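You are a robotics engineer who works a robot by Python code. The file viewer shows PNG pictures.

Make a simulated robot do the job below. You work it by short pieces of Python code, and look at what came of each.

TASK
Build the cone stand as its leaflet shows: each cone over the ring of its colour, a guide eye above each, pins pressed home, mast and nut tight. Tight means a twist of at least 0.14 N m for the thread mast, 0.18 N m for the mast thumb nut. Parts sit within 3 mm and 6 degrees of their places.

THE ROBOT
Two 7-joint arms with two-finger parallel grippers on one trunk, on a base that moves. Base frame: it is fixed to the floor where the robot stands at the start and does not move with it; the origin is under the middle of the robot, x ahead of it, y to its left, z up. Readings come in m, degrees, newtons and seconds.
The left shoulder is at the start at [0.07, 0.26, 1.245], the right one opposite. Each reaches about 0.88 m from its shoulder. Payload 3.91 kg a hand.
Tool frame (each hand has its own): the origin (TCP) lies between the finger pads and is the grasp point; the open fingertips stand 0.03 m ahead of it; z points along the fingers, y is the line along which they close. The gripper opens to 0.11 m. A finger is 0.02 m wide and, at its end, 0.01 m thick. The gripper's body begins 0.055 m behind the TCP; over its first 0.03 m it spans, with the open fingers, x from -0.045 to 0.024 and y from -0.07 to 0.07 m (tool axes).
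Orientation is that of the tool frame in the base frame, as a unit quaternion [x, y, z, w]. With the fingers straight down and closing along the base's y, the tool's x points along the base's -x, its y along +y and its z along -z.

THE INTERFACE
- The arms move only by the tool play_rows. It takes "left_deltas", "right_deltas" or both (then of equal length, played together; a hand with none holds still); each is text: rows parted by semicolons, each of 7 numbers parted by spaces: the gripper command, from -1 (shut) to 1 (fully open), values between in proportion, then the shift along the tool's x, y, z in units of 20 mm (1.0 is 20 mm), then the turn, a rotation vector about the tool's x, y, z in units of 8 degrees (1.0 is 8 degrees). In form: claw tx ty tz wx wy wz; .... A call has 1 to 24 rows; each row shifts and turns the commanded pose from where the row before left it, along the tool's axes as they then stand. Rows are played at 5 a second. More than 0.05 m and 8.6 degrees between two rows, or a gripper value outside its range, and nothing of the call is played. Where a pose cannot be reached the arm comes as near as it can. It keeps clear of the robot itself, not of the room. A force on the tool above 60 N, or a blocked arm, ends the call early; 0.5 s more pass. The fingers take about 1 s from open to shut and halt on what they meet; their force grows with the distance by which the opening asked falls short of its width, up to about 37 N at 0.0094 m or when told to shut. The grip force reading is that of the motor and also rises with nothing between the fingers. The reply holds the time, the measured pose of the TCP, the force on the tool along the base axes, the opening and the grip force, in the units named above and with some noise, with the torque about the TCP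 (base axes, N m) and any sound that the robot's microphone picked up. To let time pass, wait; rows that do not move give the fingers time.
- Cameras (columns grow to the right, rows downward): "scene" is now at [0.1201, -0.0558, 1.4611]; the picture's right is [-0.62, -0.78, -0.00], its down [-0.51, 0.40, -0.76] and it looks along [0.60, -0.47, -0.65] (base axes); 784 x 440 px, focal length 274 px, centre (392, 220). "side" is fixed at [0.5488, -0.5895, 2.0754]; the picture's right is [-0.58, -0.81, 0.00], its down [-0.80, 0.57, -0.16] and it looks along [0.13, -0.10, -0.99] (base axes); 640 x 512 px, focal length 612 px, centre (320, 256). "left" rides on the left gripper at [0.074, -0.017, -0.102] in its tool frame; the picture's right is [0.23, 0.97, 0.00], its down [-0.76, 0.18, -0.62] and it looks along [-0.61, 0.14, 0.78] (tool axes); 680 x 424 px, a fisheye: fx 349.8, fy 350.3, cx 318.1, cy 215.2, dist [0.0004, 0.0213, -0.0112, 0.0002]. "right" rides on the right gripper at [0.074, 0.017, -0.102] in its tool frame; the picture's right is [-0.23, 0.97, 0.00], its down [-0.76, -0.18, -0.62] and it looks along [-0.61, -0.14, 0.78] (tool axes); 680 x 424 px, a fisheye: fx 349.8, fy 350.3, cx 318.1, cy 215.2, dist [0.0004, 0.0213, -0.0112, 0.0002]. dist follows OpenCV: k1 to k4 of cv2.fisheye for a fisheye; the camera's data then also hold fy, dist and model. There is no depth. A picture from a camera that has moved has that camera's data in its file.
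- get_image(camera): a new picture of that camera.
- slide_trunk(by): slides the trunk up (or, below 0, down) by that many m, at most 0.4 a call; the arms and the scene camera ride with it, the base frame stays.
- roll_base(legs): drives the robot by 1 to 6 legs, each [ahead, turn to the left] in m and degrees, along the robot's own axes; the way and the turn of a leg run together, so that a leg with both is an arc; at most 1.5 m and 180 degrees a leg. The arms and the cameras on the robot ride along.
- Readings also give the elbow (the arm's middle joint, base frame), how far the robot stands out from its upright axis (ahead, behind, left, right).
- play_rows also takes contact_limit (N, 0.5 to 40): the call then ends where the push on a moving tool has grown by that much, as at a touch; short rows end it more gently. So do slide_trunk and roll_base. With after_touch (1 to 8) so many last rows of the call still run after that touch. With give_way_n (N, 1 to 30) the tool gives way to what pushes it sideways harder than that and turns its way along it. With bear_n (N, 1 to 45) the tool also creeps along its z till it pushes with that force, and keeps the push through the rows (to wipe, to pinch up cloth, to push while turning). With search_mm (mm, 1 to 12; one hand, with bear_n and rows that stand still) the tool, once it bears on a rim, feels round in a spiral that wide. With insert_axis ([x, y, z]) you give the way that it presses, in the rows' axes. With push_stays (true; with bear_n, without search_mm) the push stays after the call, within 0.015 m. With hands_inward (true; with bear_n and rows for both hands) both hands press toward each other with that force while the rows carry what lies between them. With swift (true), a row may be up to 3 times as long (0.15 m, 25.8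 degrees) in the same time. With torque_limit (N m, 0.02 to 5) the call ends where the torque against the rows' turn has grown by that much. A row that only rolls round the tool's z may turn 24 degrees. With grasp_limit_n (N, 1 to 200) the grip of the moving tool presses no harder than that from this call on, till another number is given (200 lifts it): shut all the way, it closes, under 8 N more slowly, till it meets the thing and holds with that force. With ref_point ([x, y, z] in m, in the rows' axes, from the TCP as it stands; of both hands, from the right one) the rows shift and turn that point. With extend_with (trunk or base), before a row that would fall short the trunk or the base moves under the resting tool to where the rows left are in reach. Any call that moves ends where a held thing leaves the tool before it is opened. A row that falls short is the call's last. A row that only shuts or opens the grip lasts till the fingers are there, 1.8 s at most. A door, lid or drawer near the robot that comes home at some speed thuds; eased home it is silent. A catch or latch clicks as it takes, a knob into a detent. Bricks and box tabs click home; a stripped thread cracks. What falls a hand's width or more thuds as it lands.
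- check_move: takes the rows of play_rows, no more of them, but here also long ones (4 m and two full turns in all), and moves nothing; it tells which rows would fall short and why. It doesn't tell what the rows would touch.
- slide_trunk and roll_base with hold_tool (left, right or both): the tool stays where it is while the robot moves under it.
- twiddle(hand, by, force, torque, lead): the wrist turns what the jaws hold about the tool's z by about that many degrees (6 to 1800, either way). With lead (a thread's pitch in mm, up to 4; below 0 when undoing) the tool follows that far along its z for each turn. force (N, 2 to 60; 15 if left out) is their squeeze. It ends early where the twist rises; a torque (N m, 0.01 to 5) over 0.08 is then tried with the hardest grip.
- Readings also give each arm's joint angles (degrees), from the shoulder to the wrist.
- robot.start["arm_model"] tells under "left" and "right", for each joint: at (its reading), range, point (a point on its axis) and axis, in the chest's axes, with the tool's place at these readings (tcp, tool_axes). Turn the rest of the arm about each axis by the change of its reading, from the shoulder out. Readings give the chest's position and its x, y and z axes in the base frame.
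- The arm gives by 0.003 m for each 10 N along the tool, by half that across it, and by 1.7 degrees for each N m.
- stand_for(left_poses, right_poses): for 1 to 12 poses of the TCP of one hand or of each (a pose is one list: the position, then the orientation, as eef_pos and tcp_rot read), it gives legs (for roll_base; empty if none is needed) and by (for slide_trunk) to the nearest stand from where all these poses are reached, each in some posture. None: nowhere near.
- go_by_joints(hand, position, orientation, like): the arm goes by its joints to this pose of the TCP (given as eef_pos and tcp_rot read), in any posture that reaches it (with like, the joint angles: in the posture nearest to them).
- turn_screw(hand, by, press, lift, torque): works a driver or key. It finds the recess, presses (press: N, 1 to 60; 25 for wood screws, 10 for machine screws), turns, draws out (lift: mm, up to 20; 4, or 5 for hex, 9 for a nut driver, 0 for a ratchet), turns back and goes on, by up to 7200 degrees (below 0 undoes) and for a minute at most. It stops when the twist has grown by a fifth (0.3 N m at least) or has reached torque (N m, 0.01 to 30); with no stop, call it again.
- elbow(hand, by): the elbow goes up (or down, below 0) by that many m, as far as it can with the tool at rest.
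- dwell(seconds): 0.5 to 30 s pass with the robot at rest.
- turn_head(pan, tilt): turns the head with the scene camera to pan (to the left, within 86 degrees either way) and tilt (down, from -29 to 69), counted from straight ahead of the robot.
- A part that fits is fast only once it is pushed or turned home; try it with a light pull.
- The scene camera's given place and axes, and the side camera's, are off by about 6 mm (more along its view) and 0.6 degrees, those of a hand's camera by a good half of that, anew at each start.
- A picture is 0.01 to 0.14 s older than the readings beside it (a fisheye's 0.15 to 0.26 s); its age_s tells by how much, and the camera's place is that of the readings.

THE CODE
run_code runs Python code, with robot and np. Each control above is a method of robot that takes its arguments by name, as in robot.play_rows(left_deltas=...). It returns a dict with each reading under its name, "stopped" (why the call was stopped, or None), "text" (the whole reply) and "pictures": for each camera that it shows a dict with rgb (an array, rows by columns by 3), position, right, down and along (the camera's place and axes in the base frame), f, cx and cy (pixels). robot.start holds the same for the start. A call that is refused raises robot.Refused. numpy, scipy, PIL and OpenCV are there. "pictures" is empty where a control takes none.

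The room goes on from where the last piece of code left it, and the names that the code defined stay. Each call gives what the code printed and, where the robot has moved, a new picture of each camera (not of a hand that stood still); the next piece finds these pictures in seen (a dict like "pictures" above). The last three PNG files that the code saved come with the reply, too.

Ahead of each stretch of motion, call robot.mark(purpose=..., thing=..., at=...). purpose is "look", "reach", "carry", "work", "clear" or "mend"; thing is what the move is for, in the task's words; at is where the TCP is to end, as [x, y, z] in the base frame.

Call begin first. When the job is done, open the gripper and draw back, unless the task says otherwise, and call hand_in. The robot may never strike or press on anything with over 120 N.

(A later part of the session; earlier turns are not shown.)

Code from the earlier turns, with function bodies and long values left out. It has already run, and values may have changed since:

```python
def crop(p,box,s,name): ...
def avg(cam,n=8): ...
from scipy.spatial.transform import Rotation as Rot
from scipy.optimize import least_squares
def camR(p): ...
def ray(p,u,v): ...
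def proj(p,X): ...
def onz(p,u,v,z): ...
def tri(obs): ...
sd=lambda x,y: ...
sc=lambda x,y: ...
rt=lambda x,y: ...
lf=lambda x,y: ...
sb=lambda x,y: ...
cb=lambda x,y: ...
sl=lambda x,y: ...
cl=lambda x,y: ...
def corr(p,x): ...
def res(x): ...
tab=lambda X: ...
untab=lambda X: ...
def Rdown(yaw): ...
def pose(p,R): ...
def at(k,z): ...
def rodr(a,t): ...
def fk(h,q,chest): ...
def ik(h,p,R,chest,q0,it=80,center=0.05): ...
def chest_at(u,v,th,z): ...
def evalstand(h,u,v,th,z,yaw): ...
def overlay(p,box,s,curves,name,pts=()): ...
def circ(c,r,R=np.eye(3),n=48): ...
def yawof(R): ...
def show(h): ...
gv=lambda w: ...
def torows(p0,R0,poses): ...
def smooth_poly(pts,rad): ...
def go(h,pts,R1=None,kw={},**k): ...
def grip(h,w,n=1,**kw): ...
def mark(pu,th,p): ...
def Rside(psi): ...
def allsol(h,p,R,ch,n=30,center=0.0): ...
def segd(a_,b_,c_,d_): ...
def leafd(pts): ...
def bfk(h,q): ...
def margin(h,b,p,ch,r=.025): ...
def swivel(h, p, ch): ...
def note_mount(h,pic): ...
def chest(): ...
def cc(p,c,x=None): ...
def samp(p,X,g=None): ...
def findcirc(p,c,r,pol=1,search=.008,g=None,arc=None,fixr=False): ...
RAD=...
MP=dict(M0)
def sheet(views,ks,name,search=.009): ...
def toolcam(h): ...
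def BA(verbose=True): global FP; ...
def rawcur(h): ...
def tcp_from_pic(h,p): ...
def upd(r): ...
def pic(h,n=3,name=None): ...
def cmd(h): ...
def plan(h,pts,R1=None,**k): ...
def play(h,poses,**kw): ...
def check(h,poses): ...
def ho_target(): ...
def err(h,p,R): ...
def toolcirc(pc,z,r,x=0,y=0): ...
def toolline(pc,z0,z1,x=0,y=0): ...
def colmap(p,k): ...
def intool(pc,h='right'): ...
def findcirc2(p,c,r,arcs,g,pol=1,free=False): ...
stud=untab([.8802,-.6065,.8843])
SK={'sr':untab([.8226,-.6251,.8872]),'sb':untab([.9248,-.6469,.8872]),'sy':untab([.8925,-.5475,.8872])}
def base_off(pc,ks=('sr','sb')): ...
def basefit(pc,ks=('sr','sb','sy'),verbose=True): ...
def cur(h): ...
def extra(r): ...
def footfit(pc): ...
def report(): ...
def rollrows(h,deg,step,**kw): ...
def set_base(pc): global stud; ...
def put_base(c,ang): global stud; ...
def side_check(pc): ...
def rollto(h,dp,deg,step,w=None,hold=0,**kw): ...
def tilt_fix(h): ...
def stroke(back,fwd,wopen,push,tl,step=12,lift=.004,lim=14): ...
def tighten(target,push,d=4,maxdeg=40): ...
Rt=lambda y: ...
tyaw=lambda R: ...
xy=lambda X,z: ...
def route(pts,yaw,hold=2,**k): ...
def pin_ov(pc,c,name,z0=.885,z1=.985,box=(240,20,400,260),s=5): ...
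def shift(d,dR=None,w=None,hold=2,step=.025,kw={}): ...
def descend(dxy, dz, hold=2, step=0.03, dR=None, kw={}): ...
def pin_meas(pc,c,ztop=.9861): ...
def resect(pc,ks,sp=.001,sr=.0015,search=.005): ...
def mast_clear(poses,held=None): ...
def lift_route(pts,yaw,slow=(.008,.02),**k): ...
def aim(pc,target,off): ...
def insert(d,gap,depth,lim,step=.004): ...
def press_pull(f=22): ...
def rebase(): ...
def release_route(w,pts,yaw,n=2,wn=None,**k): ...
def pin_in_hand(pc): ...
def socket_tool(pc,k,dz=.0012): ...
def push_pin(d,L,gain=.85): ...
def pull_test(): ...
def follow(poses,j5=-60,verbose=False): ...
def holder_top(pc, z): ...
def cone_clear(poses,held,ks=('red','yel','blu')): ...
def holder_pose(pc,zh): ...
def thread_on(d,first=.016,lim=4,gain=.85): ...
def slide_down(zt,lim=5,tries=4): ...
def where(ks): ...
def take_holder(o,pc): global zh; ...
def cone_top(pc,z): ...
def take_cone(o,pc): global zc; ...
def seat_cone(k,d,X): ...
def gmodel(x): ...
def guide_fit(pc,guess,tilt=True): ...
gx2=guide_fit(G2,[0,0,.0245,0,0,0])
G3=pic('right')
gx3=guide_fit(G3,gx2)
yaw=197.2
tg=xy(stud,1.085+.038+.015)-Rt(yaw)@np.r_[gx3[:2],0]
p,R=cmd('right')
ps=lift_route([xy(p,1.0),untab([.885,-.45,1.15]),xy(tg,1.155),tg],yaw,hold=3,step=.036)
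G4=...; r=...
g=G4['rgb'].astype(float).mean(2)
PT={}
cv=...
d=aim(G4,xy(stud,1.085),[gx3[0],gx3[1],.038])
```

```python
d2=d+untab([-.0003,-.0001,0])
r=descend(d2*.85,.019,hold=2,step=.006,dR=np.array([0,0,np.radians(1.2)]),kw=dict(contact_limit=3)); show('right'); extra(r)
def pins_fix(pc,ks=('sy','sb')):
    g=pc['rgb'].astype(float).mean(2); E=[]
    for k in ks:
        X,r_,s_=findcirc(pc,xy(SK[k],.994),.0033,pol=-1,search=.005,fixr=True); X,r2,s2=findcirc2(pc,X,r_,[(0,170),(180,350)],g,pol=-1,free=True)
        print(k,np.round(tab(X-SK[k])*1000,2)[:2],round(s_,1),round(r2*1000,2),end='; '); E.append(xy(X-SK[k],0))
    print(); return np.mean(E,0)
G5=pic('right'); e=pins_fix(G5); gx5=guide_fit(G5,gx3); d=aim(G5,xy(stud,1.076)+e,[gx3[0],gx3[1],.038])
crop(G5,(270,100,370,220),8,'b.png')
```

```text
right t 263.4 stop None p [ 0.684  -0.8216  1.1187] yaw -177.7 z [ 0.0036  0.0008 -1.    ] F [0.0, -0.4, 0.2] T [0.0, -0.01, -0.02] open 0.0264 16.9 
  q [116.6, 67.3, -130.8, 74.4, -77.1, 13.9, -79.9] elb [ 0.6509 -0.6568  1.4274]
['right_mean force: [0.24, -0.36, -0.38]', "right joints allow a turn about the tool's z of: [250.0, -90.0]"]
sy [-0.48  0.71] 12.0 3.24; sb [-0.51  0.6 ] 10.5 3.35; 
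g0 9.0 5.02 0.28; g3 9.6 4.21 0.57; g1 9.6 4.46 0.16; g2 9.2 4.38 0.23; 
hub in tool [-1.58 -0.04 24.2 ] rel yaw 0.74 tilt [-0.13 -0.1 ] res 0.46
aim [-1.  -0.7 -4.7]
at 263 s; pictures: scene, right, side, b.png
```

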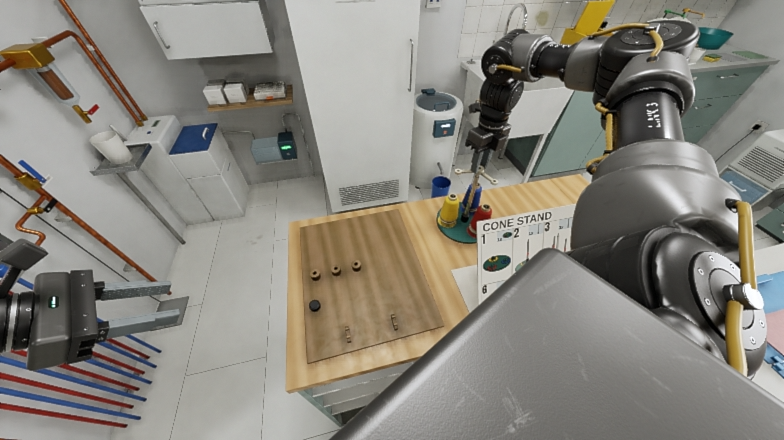

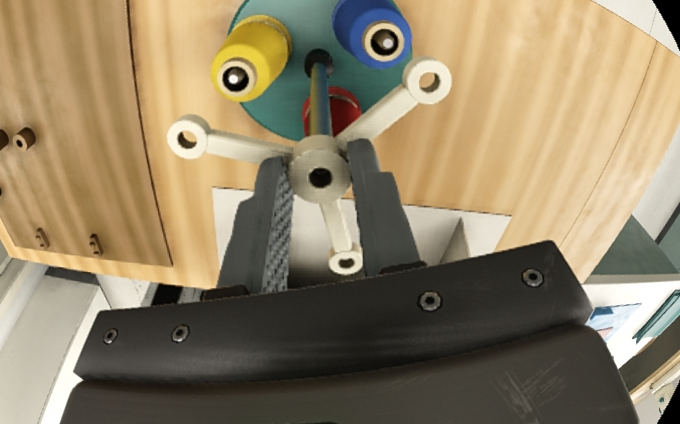

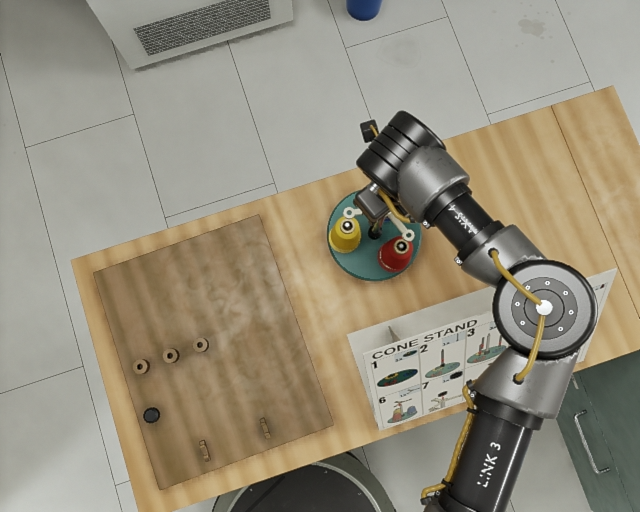

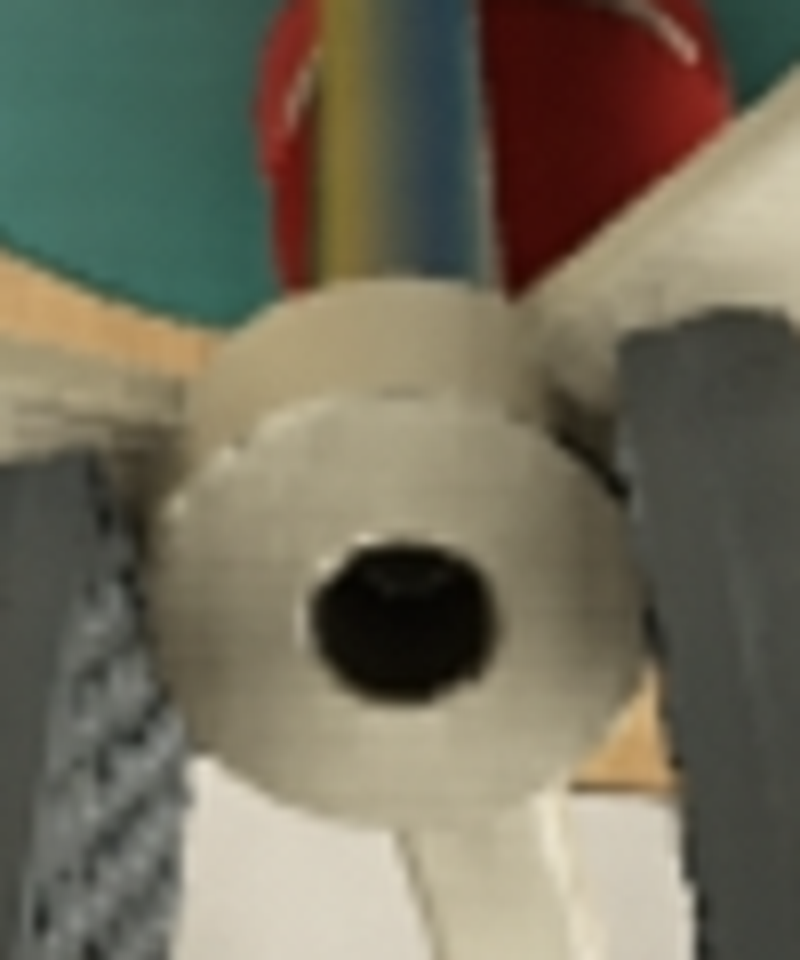

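```python
p,R=cmd('right'); p=p+np.r_[d[:2]*.8,0]
zs=[.001,.0025,.004,.0055,.0075,.010,.0125,.015,.0165,.018,.0195,.021]
r=play('right',[(p-[0,0,z],R,0) for z in zs],contact_limit=3); show('right'); extra(r)
G6=pic('right'); e=pins_fix(G6); gx6=guide_fit(G6,gx3); d=aim(G6,xy(stud,1.0645)+e,[gx6[0],gx6[1],gx6[2]+.014])
crop(G6,(270,100,370,220),8,'b.png')
```

```text
right t 266.2 stop stopped in row 12 (right hand): the force on the tool changed by as much as was asked; the commanded pose now lies on the row's line, as far along as the tool got p [ 0.6847 -0.8222  1.1022] yaw -177.7 z [ 0.0026  0.0024 -1.    ] F [-0.3, 0.1, 0.2] T [0.01, 0.02, 0.0] open 0.0264 16.1 
  q [114.1, 67.5, -130.6, 74.1, -74.8, 13.6, -79.7] elb [ 0.6541 -0.6569  1.4188]
["right joints allow a turn about the tool's z of: [250.0, -90.0]", "stopped in row 12 (right hand): the force on the tool changed by as much as was asked; the commanded pose now lies on the row's line, as far along as the tool got"]
sy [0.94 1.68] 11.9 3.25; sb [0.93 1.38] 10.1 3.29; 
g0 6.3 5.06 0.85; g3 9.7 4.19 0.52; g1 9.5 4.45 0.19; g2 9.2 4.39 0.22; 
hub in tool [-1.54 -0.01 24.21] rel yaw 0.75 tilt [-0.11 -0.11] res 0.24
aim [-0.5  0.7  0.5]
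at 266 s; pictures: scene, right, side, b.png
```

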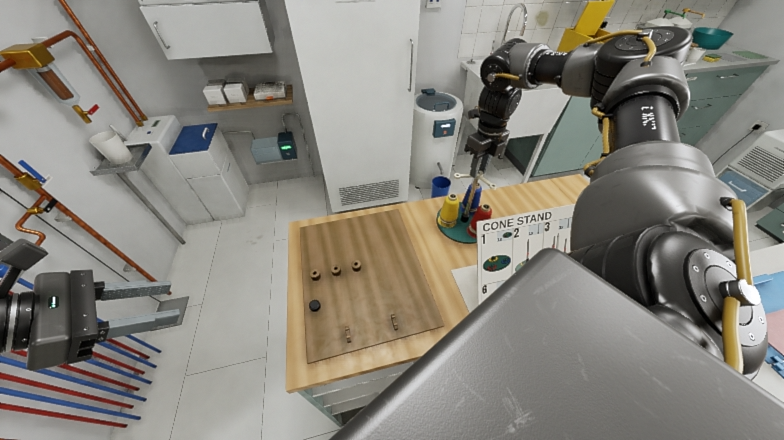

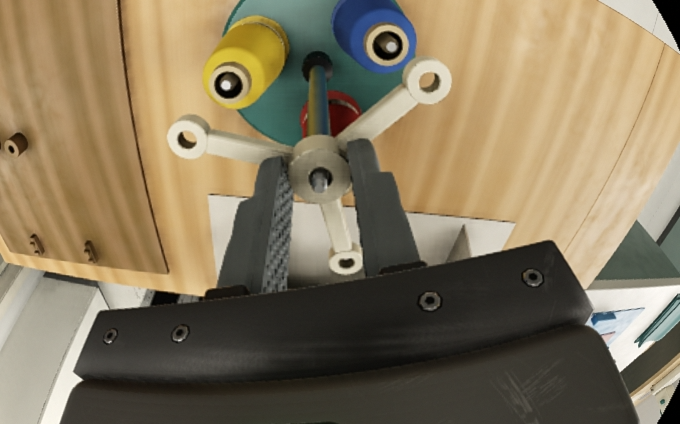

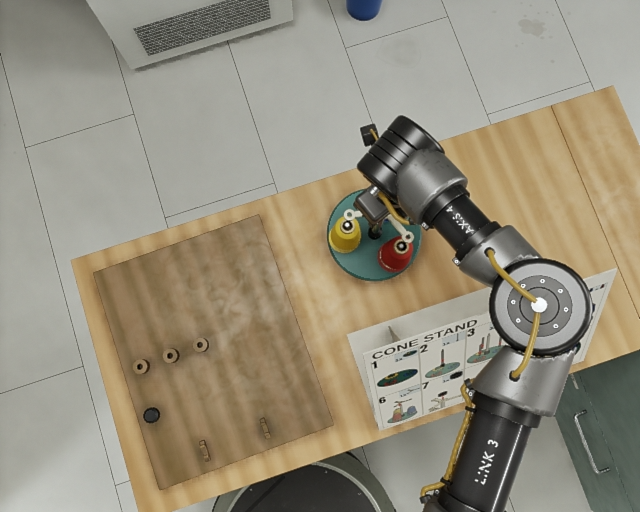

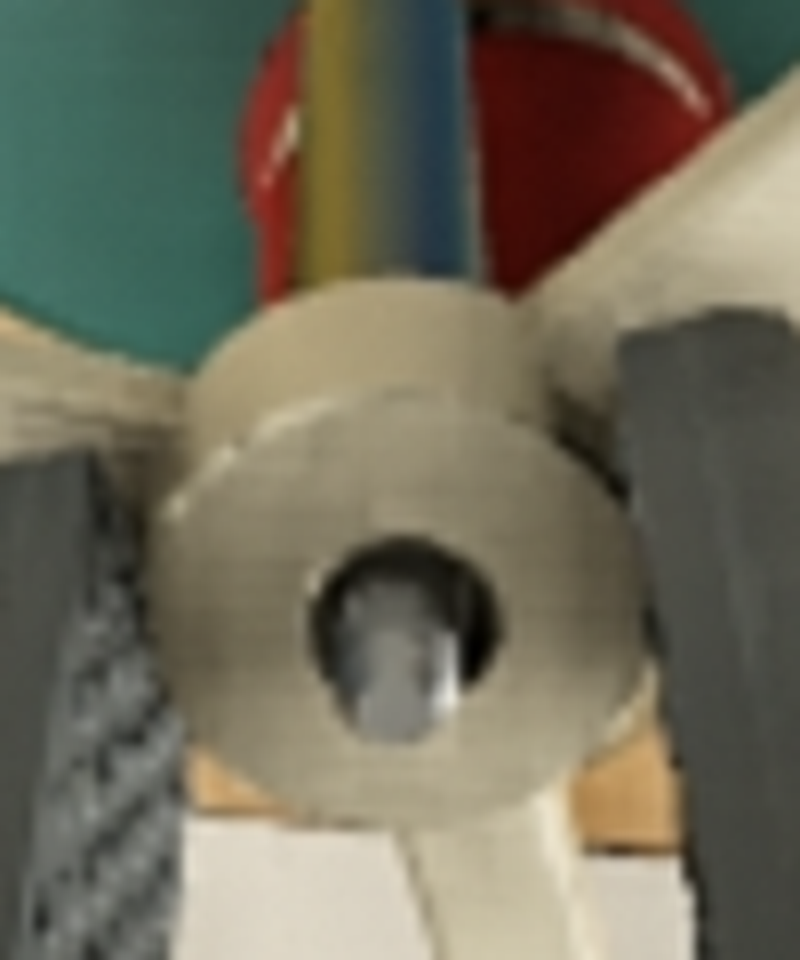

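```python
qd=pic('side'); X,r_,s_=findcirc(qd,MP['nut'],.015); print('nut',np.round(tab(X-MP['nut'])*1000,1),r_,s_)
rebase(); p,R=cmd('right')
tg=xy(MP['nut'],.928)
ps=release_route(.040,[xy(p,1.15),untab([.85,-.42,1.12]),xy(tg,1.0),tg],215,wn=.048,rad=.03)
print([np.round(tab(x[0]),3).tolist() for x in ps])
if check('right',ps):
    mark('reach','mast thumb nut',tg)
    r=play('right',ps); show('right'); extra(r)
    N1=pic('right'); crop(N1,(250,90,390,220),8,'a.png')
    qd=pic('side'); u=proj(qd,xy(stud,1.03)); crop(qd,(int(u[0]-65),int(u[1]-60),int(u[0]+65),int(u[1]+70)),8,'b.png')
    qs=pic('scene'); u=proj(qs,xy(stud,.99)); crop(qs,(int(u[0]-55),int(u[1]-55),int(u[0]+55),int(u[1]+55)),9,'c.png')
```

```text
nut [-2.  -1.4  0. ] 0.015325328655562454 7.962062172654304
[[0.882, -0.606, 1.102], [0.882, -0.606, 1.102], [0.882, -0.606, 1.123], [0.877, -0.579, 1.146], [0.871, -0.539, 1.139], [0.864, -0.499, 1.133], [0.857, -0.459, 1.126], [0.848, -0.42, 1.119], [0.833, -0.384, 1.107], [0.817, -0.348, 1.094], [0.801, -0.313, 1.082], [0.784, -0.277, 1.069], [0.768, -0.242, 1.056], [0.752, -0.206, 1.044], [0.736, -0.171, 1.031], [0.719, -0.135, 1.018], [0.703, -0.1, 1.004], [0.696, -0.084, 0.969], [0.696, -0.084, 0.94], [0.696, -0.084, 0.928], [0.696, -0.084, 0.928], [0.696, -0.084, 0.928]]
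22 every row is in reach
right t 271.4 stop None p [ 0.6441 -0.2734  0.9247] yaw -160.6 z [ 0.0012 -0.0103 -0.9999] F [0.3, -0.1, -0.1] T [-0.01, 0.0, -0.04] open 0.0486 0.0 
  q [82.6, 8.2, -117.9, 87.5, -61.4, -6.2, -22.4] elb [ 0.7264 -0.2838  1.3094]
['right_mean force: [-0.04, 0.02, -0.02]', "right joints allow a turn about the tool's z of: [200.0, -160.0]"]
at 271 s; pictures: scene, right, side, a.png, b.png, c.png
```

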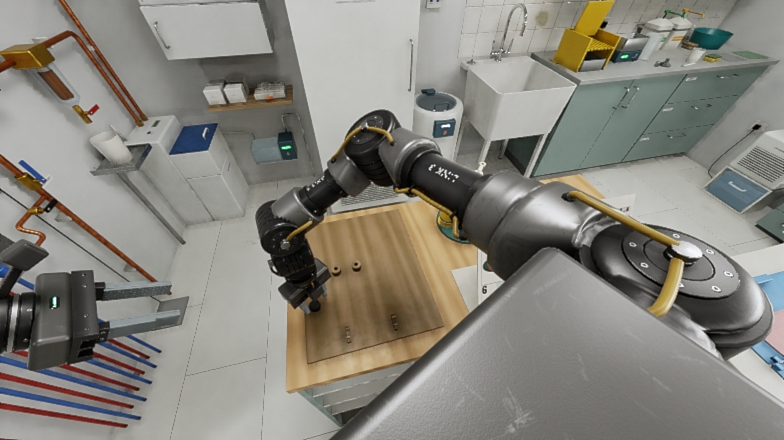

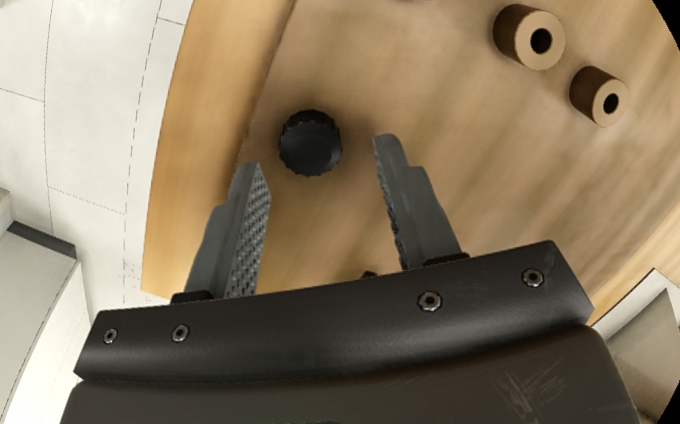

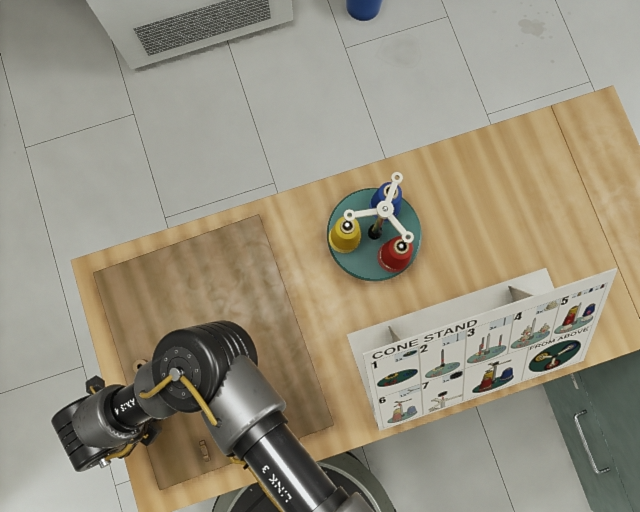

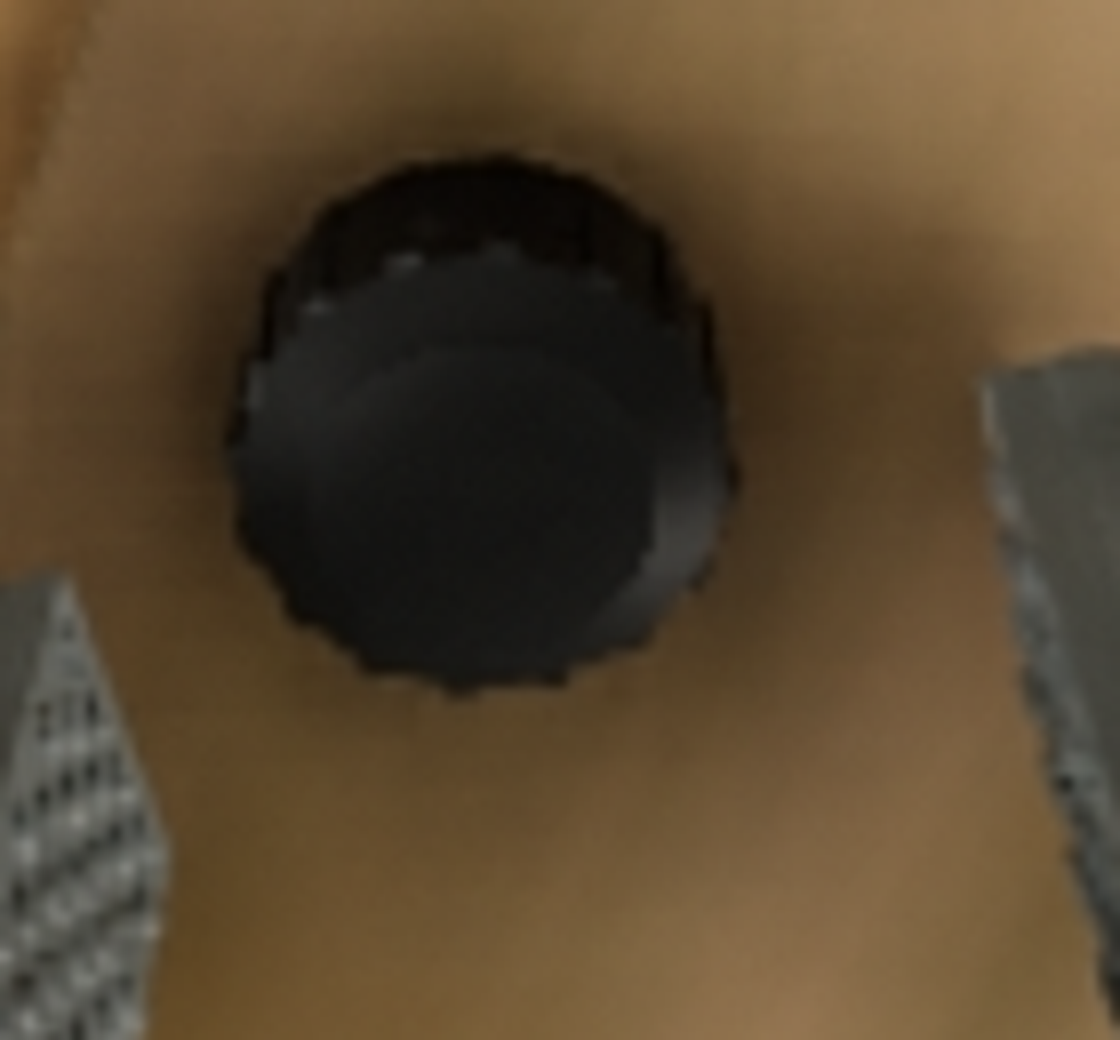

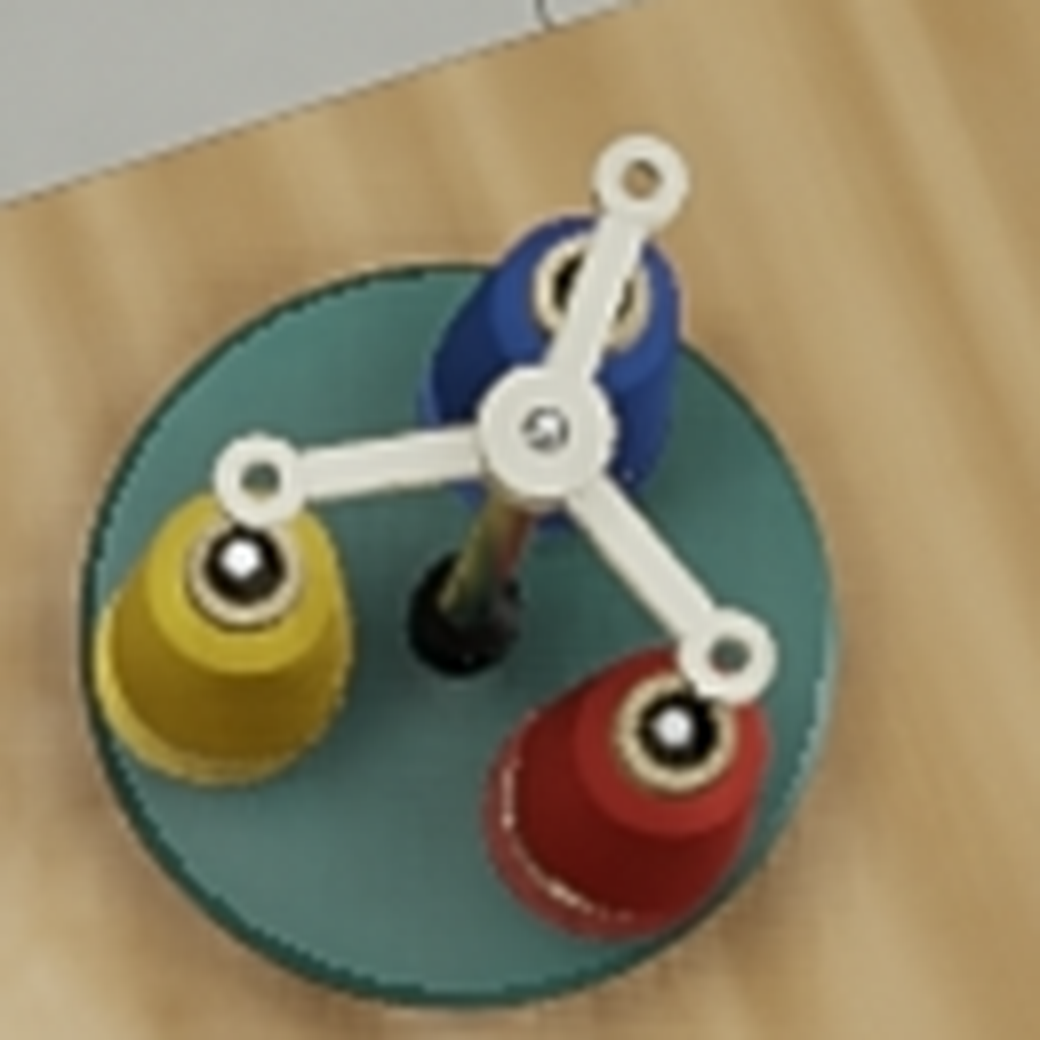

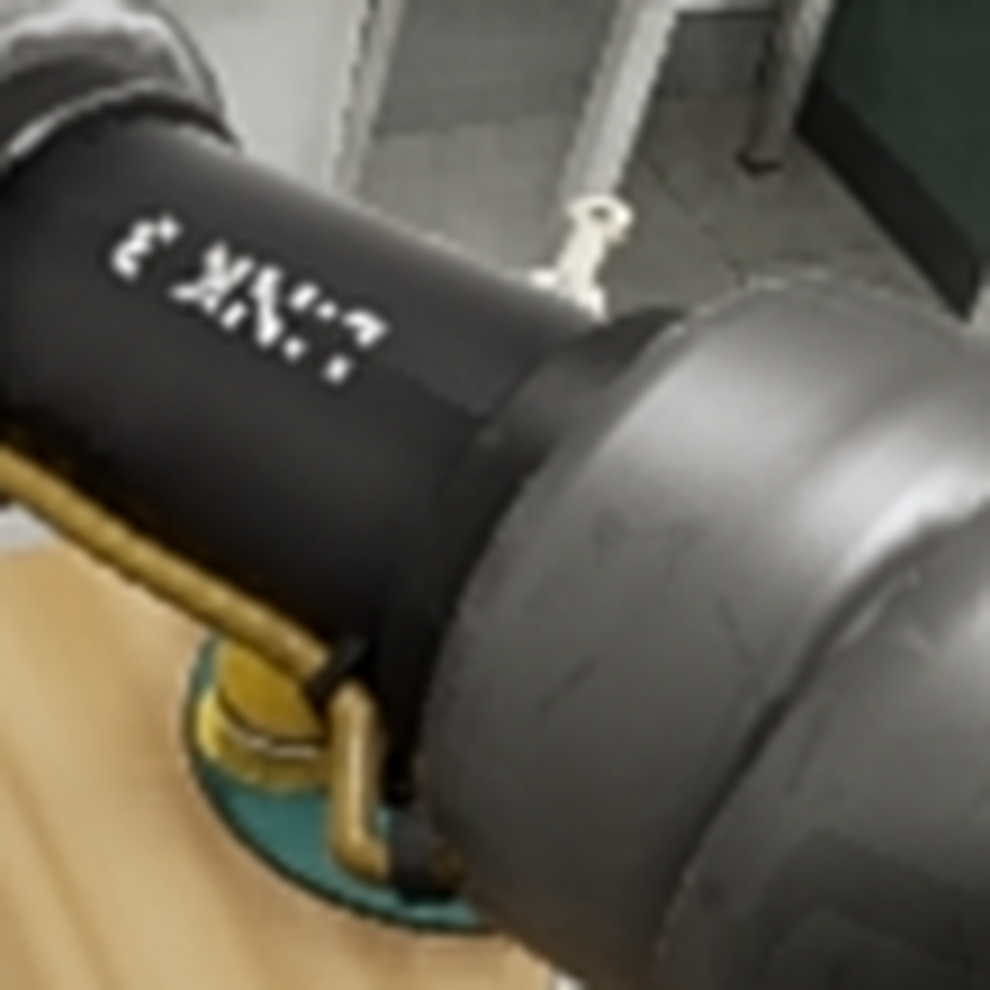

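```python
def guide_angle(q,a0=198.,span=25,ret=False):
    g=q['rgb'].astype(float).min(2); t=np.linspace(0,2*np.pi,24,endpoint=False); E=np.c_[np.cos(t),np.sin(t),0*t]
    out=[]
    for da in (0,120,240):
        best=None
        for a in np.arange(a0-span,a0+span+.1,3):
            c=xy(stud,1.0722)+untab([.06*np.cos(np.radians(a+da)),.06*np.sin(np.radians(a+da)),0])
            s=np.median(samp(q,c+E*.007,g))-samp(q,c+E*.002,g).mean()
            if best is None or s>best[0]: best=(s,c)
        X,r_,s_=findcirc(q,best[1],.0044,search=.004,g=g,fixr=True); v=tab(X-stud)[:2]
        out.append((X,s_)); print('eye%d ang %.1f r %.1f s %.1f'%(da,(np.degrees(np.arctan2(v[1],v[0]))-da-198+180)%360-180,np.linalg.norm(v)*1000,s_),end='; ')
    for i,j,e in [(0,1,348),(1,2,108),(2,0,228)]:
        if min(out[i][1],out[j][1])>7:
            v=tab(out[j][0]-out[i][0]); print('pair%d%d %.2f (%.1f)'%(i,j,(np.degrees(np.arctan2(v[1],v[0]))-e+180)%360-180,np.linalg.norm(v)*1000),end='; ')
    print()
    if ret: return out
guide_angle(qd)
g=N1['rgb'].astype(float)[:,:,0]
p,R=N1['tcp']
c0=onz(N1,250+483/8,90+470/8,.881)
yw=yawof(R)
X,r_,s_=findcirc2(N1,c0,.0145,[(yw-85,yw),(yw,yw+85)],g,free=True); X,r_,s_=findcirc2(N1,X,r_,[(yw-85,yw),(yw,yw+85)],g,free=True); print(tab(X),r_,s_,np.round(R.T@(X-p)*1000,1))
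Nb=dict(N1); Nb['rgb']=(255*(N1['rgb']/255.)**.55).astype(np.uint8)
overlay(Nb,(265,100,355,190),11,[(circ(X,r_),'red'),(circ(xy(X,.867),r_),'lime'),(circ(xy(X,.884),.01),'blue')],'a.png')
```

```text
eye0 ang 0.6 r 60.7 s 10.7; eye120 ang 0.5 r 59.4 s 9.7; eye240 ang 1.5 r 59.5 s 10.4; pair01 0.88 (104.0); pair12 0.93 (103.5); pair20 0.70 (103.7); 
[ 0.6947 -0.0845  0.881 ] 0.01499630887270164 0.6190544841807201 [ 2.9 -3.4 43.7]
at 271 s; pictures: a.png
```

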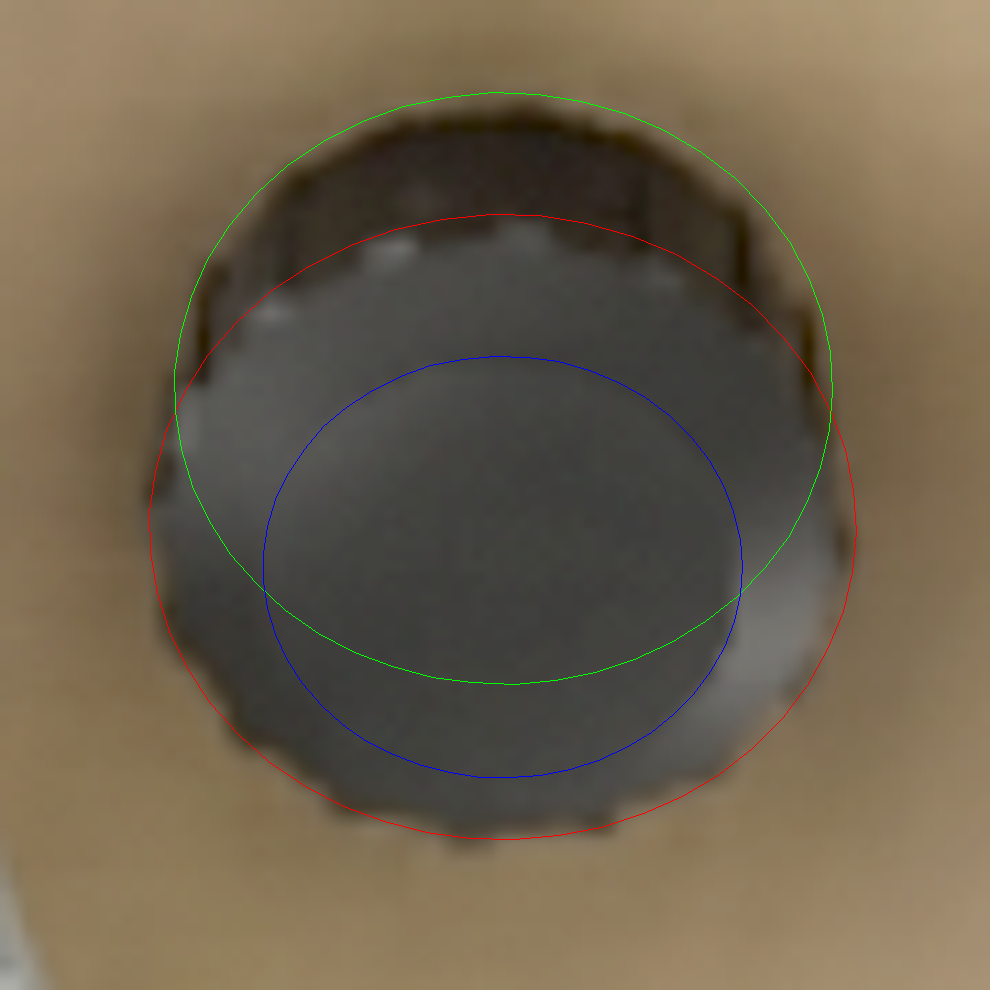

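```python
print([k for k in MP])
cups=[k for k in MP if k in RAD and k[0]=='c']; print(cups)
def nut_fit(pc,guess,rfix=None):
    p,R=pc['tcp']; g=np.sqrt(pc['rgb'].astype(float)[:,:,0]); x=np.array(guess,float)   # x,y,z(rim),r,h in the tool frame
    for it in range(3):
        ob=[]
        for lev,angs in ((0,np.linspace(105,255,60)),(1,np.linspace(-55,70,44))):
            for a in np.radians(angs):
                e=np.array([np.cos(a),np.sin(a),0]); ds=np.linspace(-.0014,.0014,41)
                P=p+(x[:3]+[0,0,lev*x[4]]+np.outer(x[3]+ds,e))@R.T; dv=np.maximum(np.gradient(samp(pc,P,g)),0)**2
                if dv.sum()>0: ob.append((lev,R.T@((dv@P)/dv.sum()-pc['position'])))
        C=R.T@(pc['position']-p)
        def f(y):
            o_=[np.linalg.norm((C+v*(y[2]+lev*y[4]-C[2])/v[2])[:2]-y[:2])-y[3] for lev,v in ob]
            return np.r_[o_,(y[2]-guess[2])*10 if rfix is None else (y[3]-rfix)*100]*1000
        x=least_squares(f,x,x_scale=.001,loss='soft_l1',f_scale=.4).x
    print('nut in tool',np.round(x*1000,2)); return x
nx=nut_fit(N1,[.0027,-.0035,.0437,.0146,.014])
if cups:
    N1r=resect(N1,cups); print(tab(N1r['tcp'][0]+N1r['tcp'][1]@nx[:3]))
```

```text
['m1', 'm2', 'm3', 'm4', 'h1', 'h3', 'red', 'yel', 'blu', 'p1', 'p2', 'p3', 'g0', 'g1', 'g2', 'g3', 'nut', 'tip', 'sy', 'sb', 'stud', 'L_tr', 'L_bl', 'L_br', 'sr', 'h2', 'foot']
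[]
nut in tool [ 2.94 -3.52 43.7  14.95 11.76]
at 271 s; pictures: none, as the robot has not moved
```

```python
p,R=N1['tcp']; nutc=p+R@np.array([.0028,-.0035,.0437])
tf=tilt_fix('right')*.7; Rn=Rot.from_rotvec(tf).as_matrix()@R
d=nutc-(p+Rn[:,2]*.02); print(tab(d)*1000)
mark('reach','mast thumb nut',xy(nutc,.900))
r=descend(d*.85,.0245,hold=2,step=.010,dR=tf,kw=dict(contact_limit=3)); show('right'); extra(r)
N2=pic('right'); p,R=N2['tcp']; g_=R.T@(nutc-p); print(g_*1000); nx2=nut_fit(N2,np.r_[g_,.0147,.013])
```

```text
[  0.4248   4.1107 -23.7397]
right t 273.1 stop None p [ 0.6468 -0.2684  0.9003] yaw -160.7 z [-0.002   0.0012 -1.    ] F [0.6, -0.4, 0.4] T [-0.04, 0.01, 0.04] open 0.0486 0.1 
  q [79.9, 7.2, -118.8, 83.2, -59.0, -6.5, -25.2] elb [ 0.7191 -0.2784  1.2904]
['right_mean force: [-0.48, 0.34, -0.15]', "right joints allow a turn about the tool's z of: [210.0, -160.0]"]
[-1.4143  0.782  19.3744]
nut in tool [-1.44  0.33 19.37 14.92 13.05]
at 273 s; pictures: scene, right, side
```

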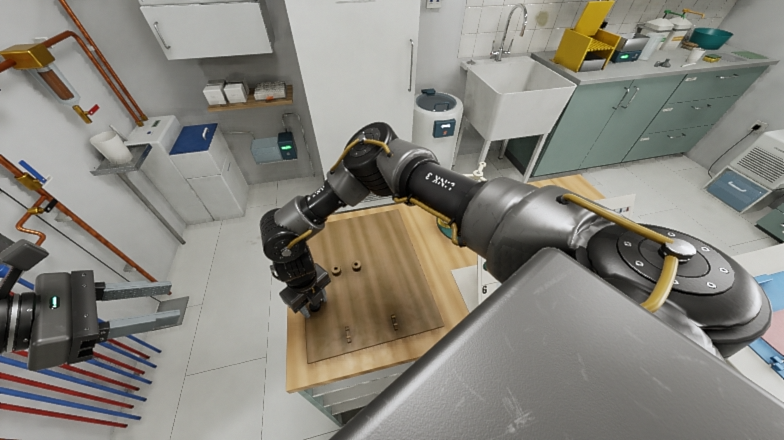

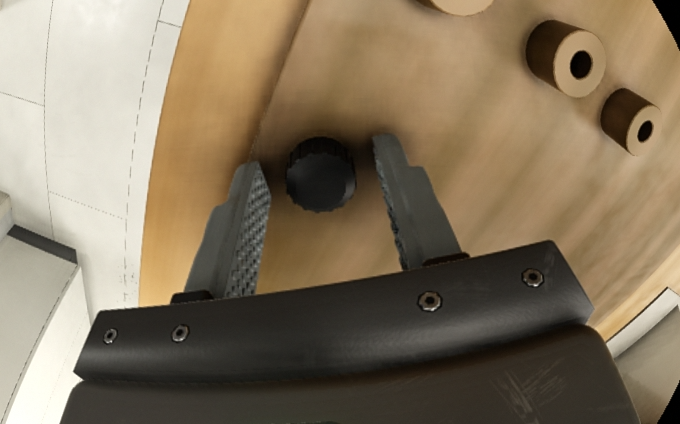

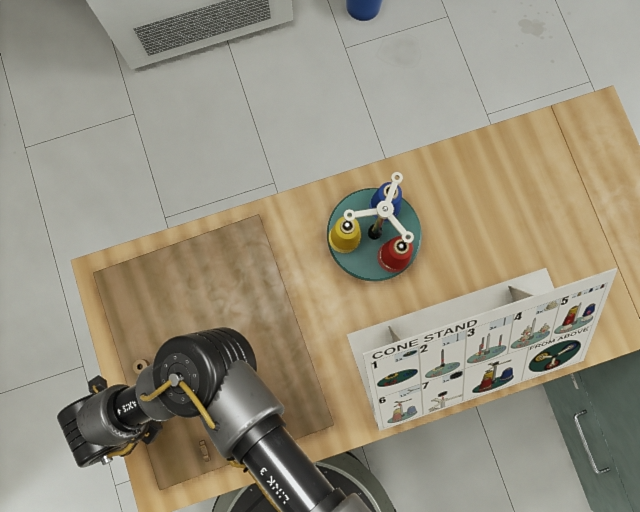

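```python
p,R=cmd('right'); p2=p+R@np.array([-.0013,.0002,0])
r=play('right',[(p2,R,.042),(p2,R,.036)])
r=grip('right',0.0,grasp_limit_n=14); show('right'); extra(r)
N3=pic('right')
Nb=dict(N3); Nb['rgb']=(255*(N3['rgb']/255.)**.55).astype(np.uint8)
def nut_fit(pc,guess,rfix=None,a1=(120,240),a2=(-45,55)):
    p,R=pc['tcp']; g=np.sqrt(pc['rgb'].astype(float)[:,:,0]); x=np.array(guess,float)   # x,y,z(rim),r,h in the tool frame
    for it in range(3):
        ob=[]
        for lev,angs in ((0,np.linspace(*a1,60)),(1,np.linspace(*a2,44))):
            for a in np.radians(angs):
                e=np.array([np.cos(a),np.sin(a),0]); ds=np.linspace(-.0014,.0014,41)
                P=p+(x[:3]+[0,0,lev*x[4]]+np.outer(x[3]+ds,e))@R.T; dv=np.maximum(np.gradient(samp(pc,P,g)),0)**2
                if dv.sum()>0: ob.append((lev,R.T@((dv@P)/dv.sum()-pc['position'])))
        C=R.T@(pc['position']-p)
        def f(y):
            o_=[np.linalg.norm((C+v*(y[2]+lev*y[4]-C[2])/v[2])[:2]-y[:2])-y[3] for lev,v in ob]
            return np.r_[o_,(y[2]-guess[2])*10,(y[3]-guess[3])*10,(y[4]-guess[4])*3]*1000
        x=least_squares(f,x,x_scale=.001,loss='soft_l1',f_scale=.4).x
    print('nut in tool',np.round(x*1000,2)); return x
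nx3=nut_fit(N3,[0,0,N3['tcp'][0][2]-.881,.0149,.013])
overlay(Nb,(270,120,370,225),10,[(toolcirc(N3,nx3[2],nx3[3],*nx3[:2]),'red'),(toolcirc(N3,nx3[2]+nx3[4],nx3[3],*nx3[:2]),'lime')],'a.png')
```

```text
right t 275.5 stop None p [ 0.6469 -0.2688  0.9012] yaw -160.7 z [-0.0036  0.0008 -1.    ] F [-0.4, -0.4, 0.8] T [-0.02, 0.0, 0.01] open 0.0273 11.1 
  q [79.9, 7.2, -118.7, 83.3, -59.2, -6.5, -25.2] elb [ 0.7238 -0.2835  1.29  ]
['right_mean force: [0.18, -0.04, 0.02]', "right joints allow a turn about the tool's z of: [210.0, -160.0]"]
nut in tool [-0.4  -0.28 20.2  14.92 13.04]
at 275 s; pictures: scene, right, side, a.png
```

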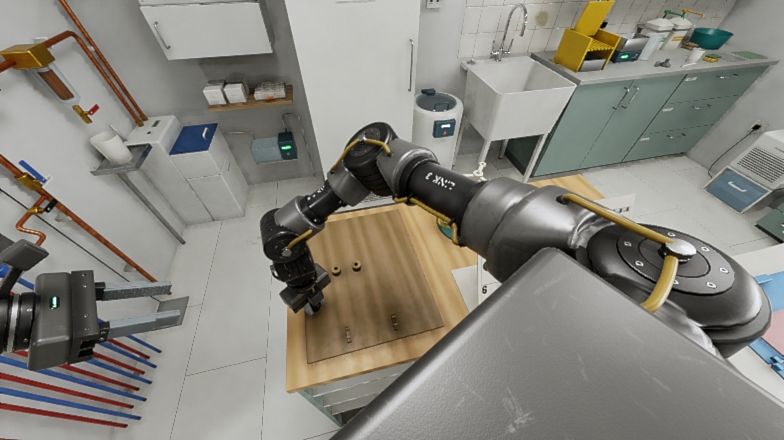

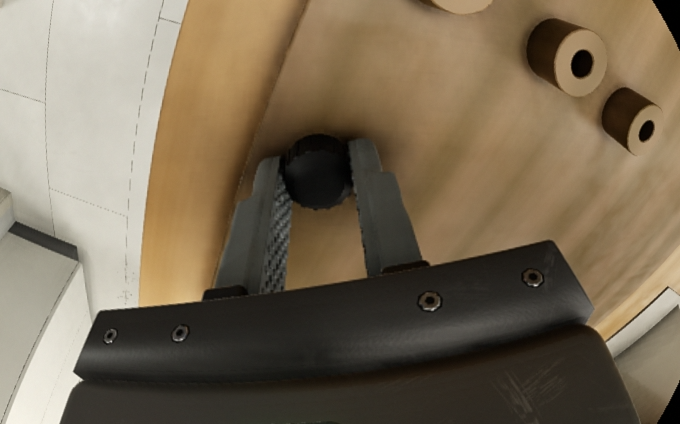

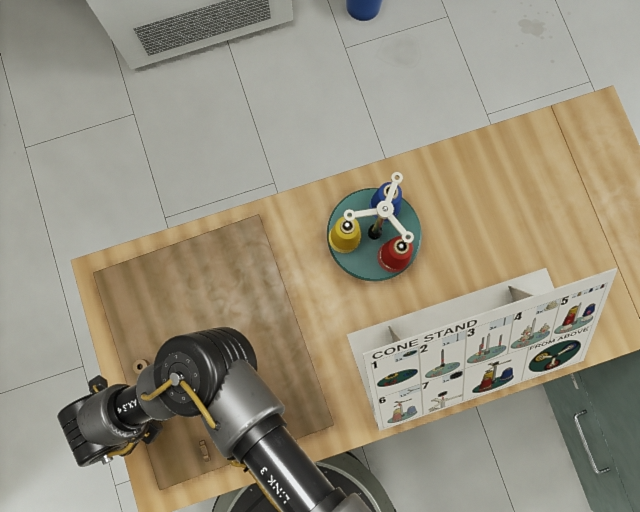

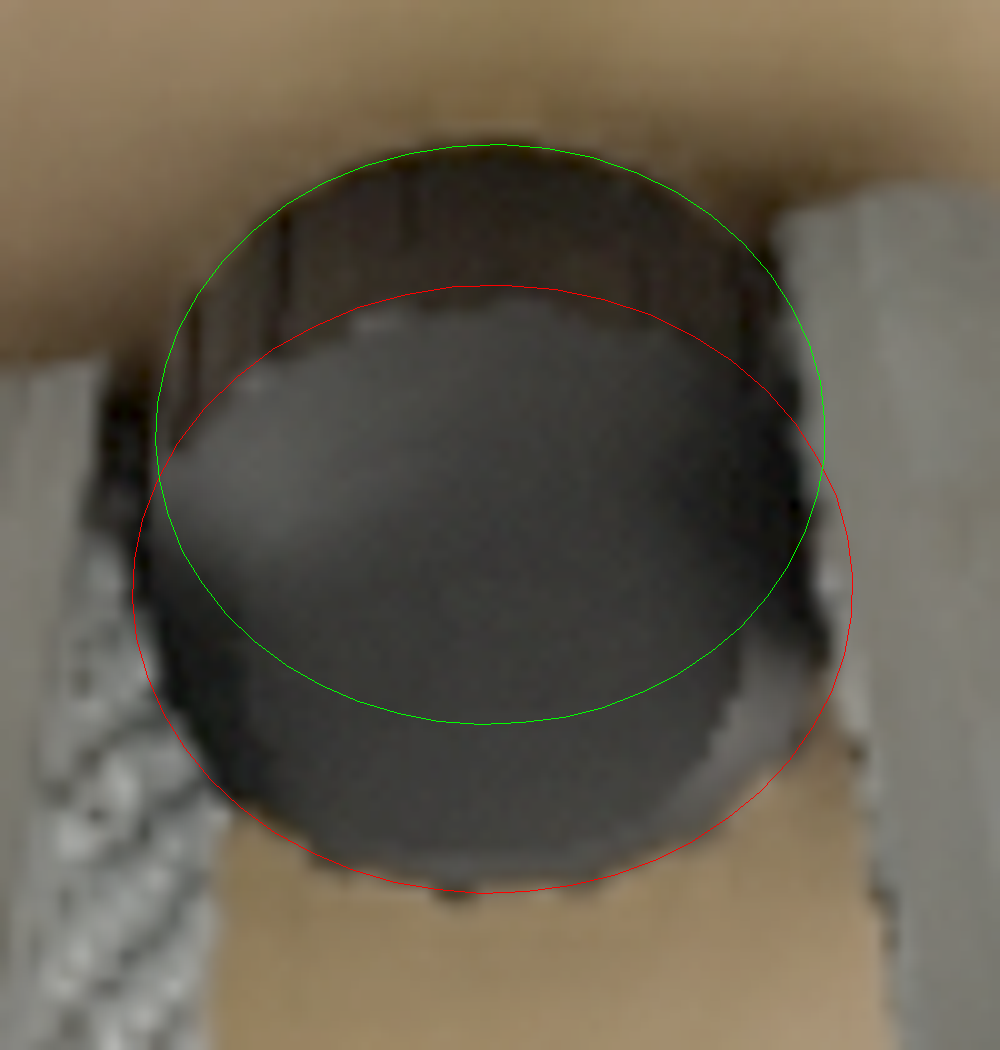

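```python
NO=np.array([-.0002,-.0001,.0335])
yaw=255; tg=xy(stud,1.085+.0335+.031)-Rt(yaw)@np.r_[NO[:2],0]+untab([.001,0,0])
p,R=cmd('right')
ps=lift_route([xy(p,.98),untab([.85,-.44,1.16]),xy(tg,1.165),tg],yaw,hold=3,rad=.025)
print([np.round(tab(x[0]),3).tolist() for x in ps])
if check('right',ps):
    mark('carry','mast thumb nut',xy(stud,1.085+.0335))
    r=play('right',ps); show('right'); extra(r)
    N4=pic('right')
    cv=[(circ(xy(stud,1.085),.003),'red'),(circ(xy(stud,1.078),.014),'lime')]
    overlay(N4,(280,85,360,165),12,cv,'a.png'); crop(N4,(280,85,360,165),12,'b.png'); guide_angle(N4)
```

```text
[[0.695, -0.082, 0.911], [0.695, -0.082, 0.923], [0.695, -0.082, 0.943], [0.699, -0.09, 0.981], [0.713, -0.122, 1.0], [0.727, -0.155, 1.017], [0.742, -0.189, 1.034], [0.756, -0.222, 1.05], [0.77, -0.255, 1.067], [0.785, -0.288, 1.084], [0.799, -0.321, 1.1], [0.813, -0.355, 1.117], [0.828, -0.388, 1.134], [0.842, -0.421, 1.151], [0.853, -0.458, 1.16], [0.86, -0.497, 1.162], [0.867, -0.536, 1.163], [0.875, -0.575, 1.164], [0.879, -0.602, 1.16], [0.88, -0.607, 1.15], [0.88, -0.607, 1.15], [0.88, -0.607, 1.15], [0.88, -0.607, 1.15]]
23 every row is in reach
right t 281.2 stop None p [ 0.6788 -0.8249  1.1496] yaw -120.7 z [ 0.0001 -0.0078 -1.    ] F [0.1, -0.9, 0.1] T [-0.01, 0.02, -0.02] open 0.0273 10.2 
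  q [125.0, 66.6, -137.6, 75.9, -78.9, 15.9, -136.7] elb [ 0.6481 -0.66    1.448 ]
['right_mean force: [0.05, -0.11, -0.37]', "right joints allow a turn about the tool's z of: [310.0, -30.0]"]
eye0 ang 0.3 r 59.5 s 4.9; eye120 ang 1.2 r 59.7 s 9.0; eye240 ang 0.5 r 60.1 s 10.0; pair12 0.75 (103.4);
at 281 s; pictures: scene, right, side, a.png, b.png
```

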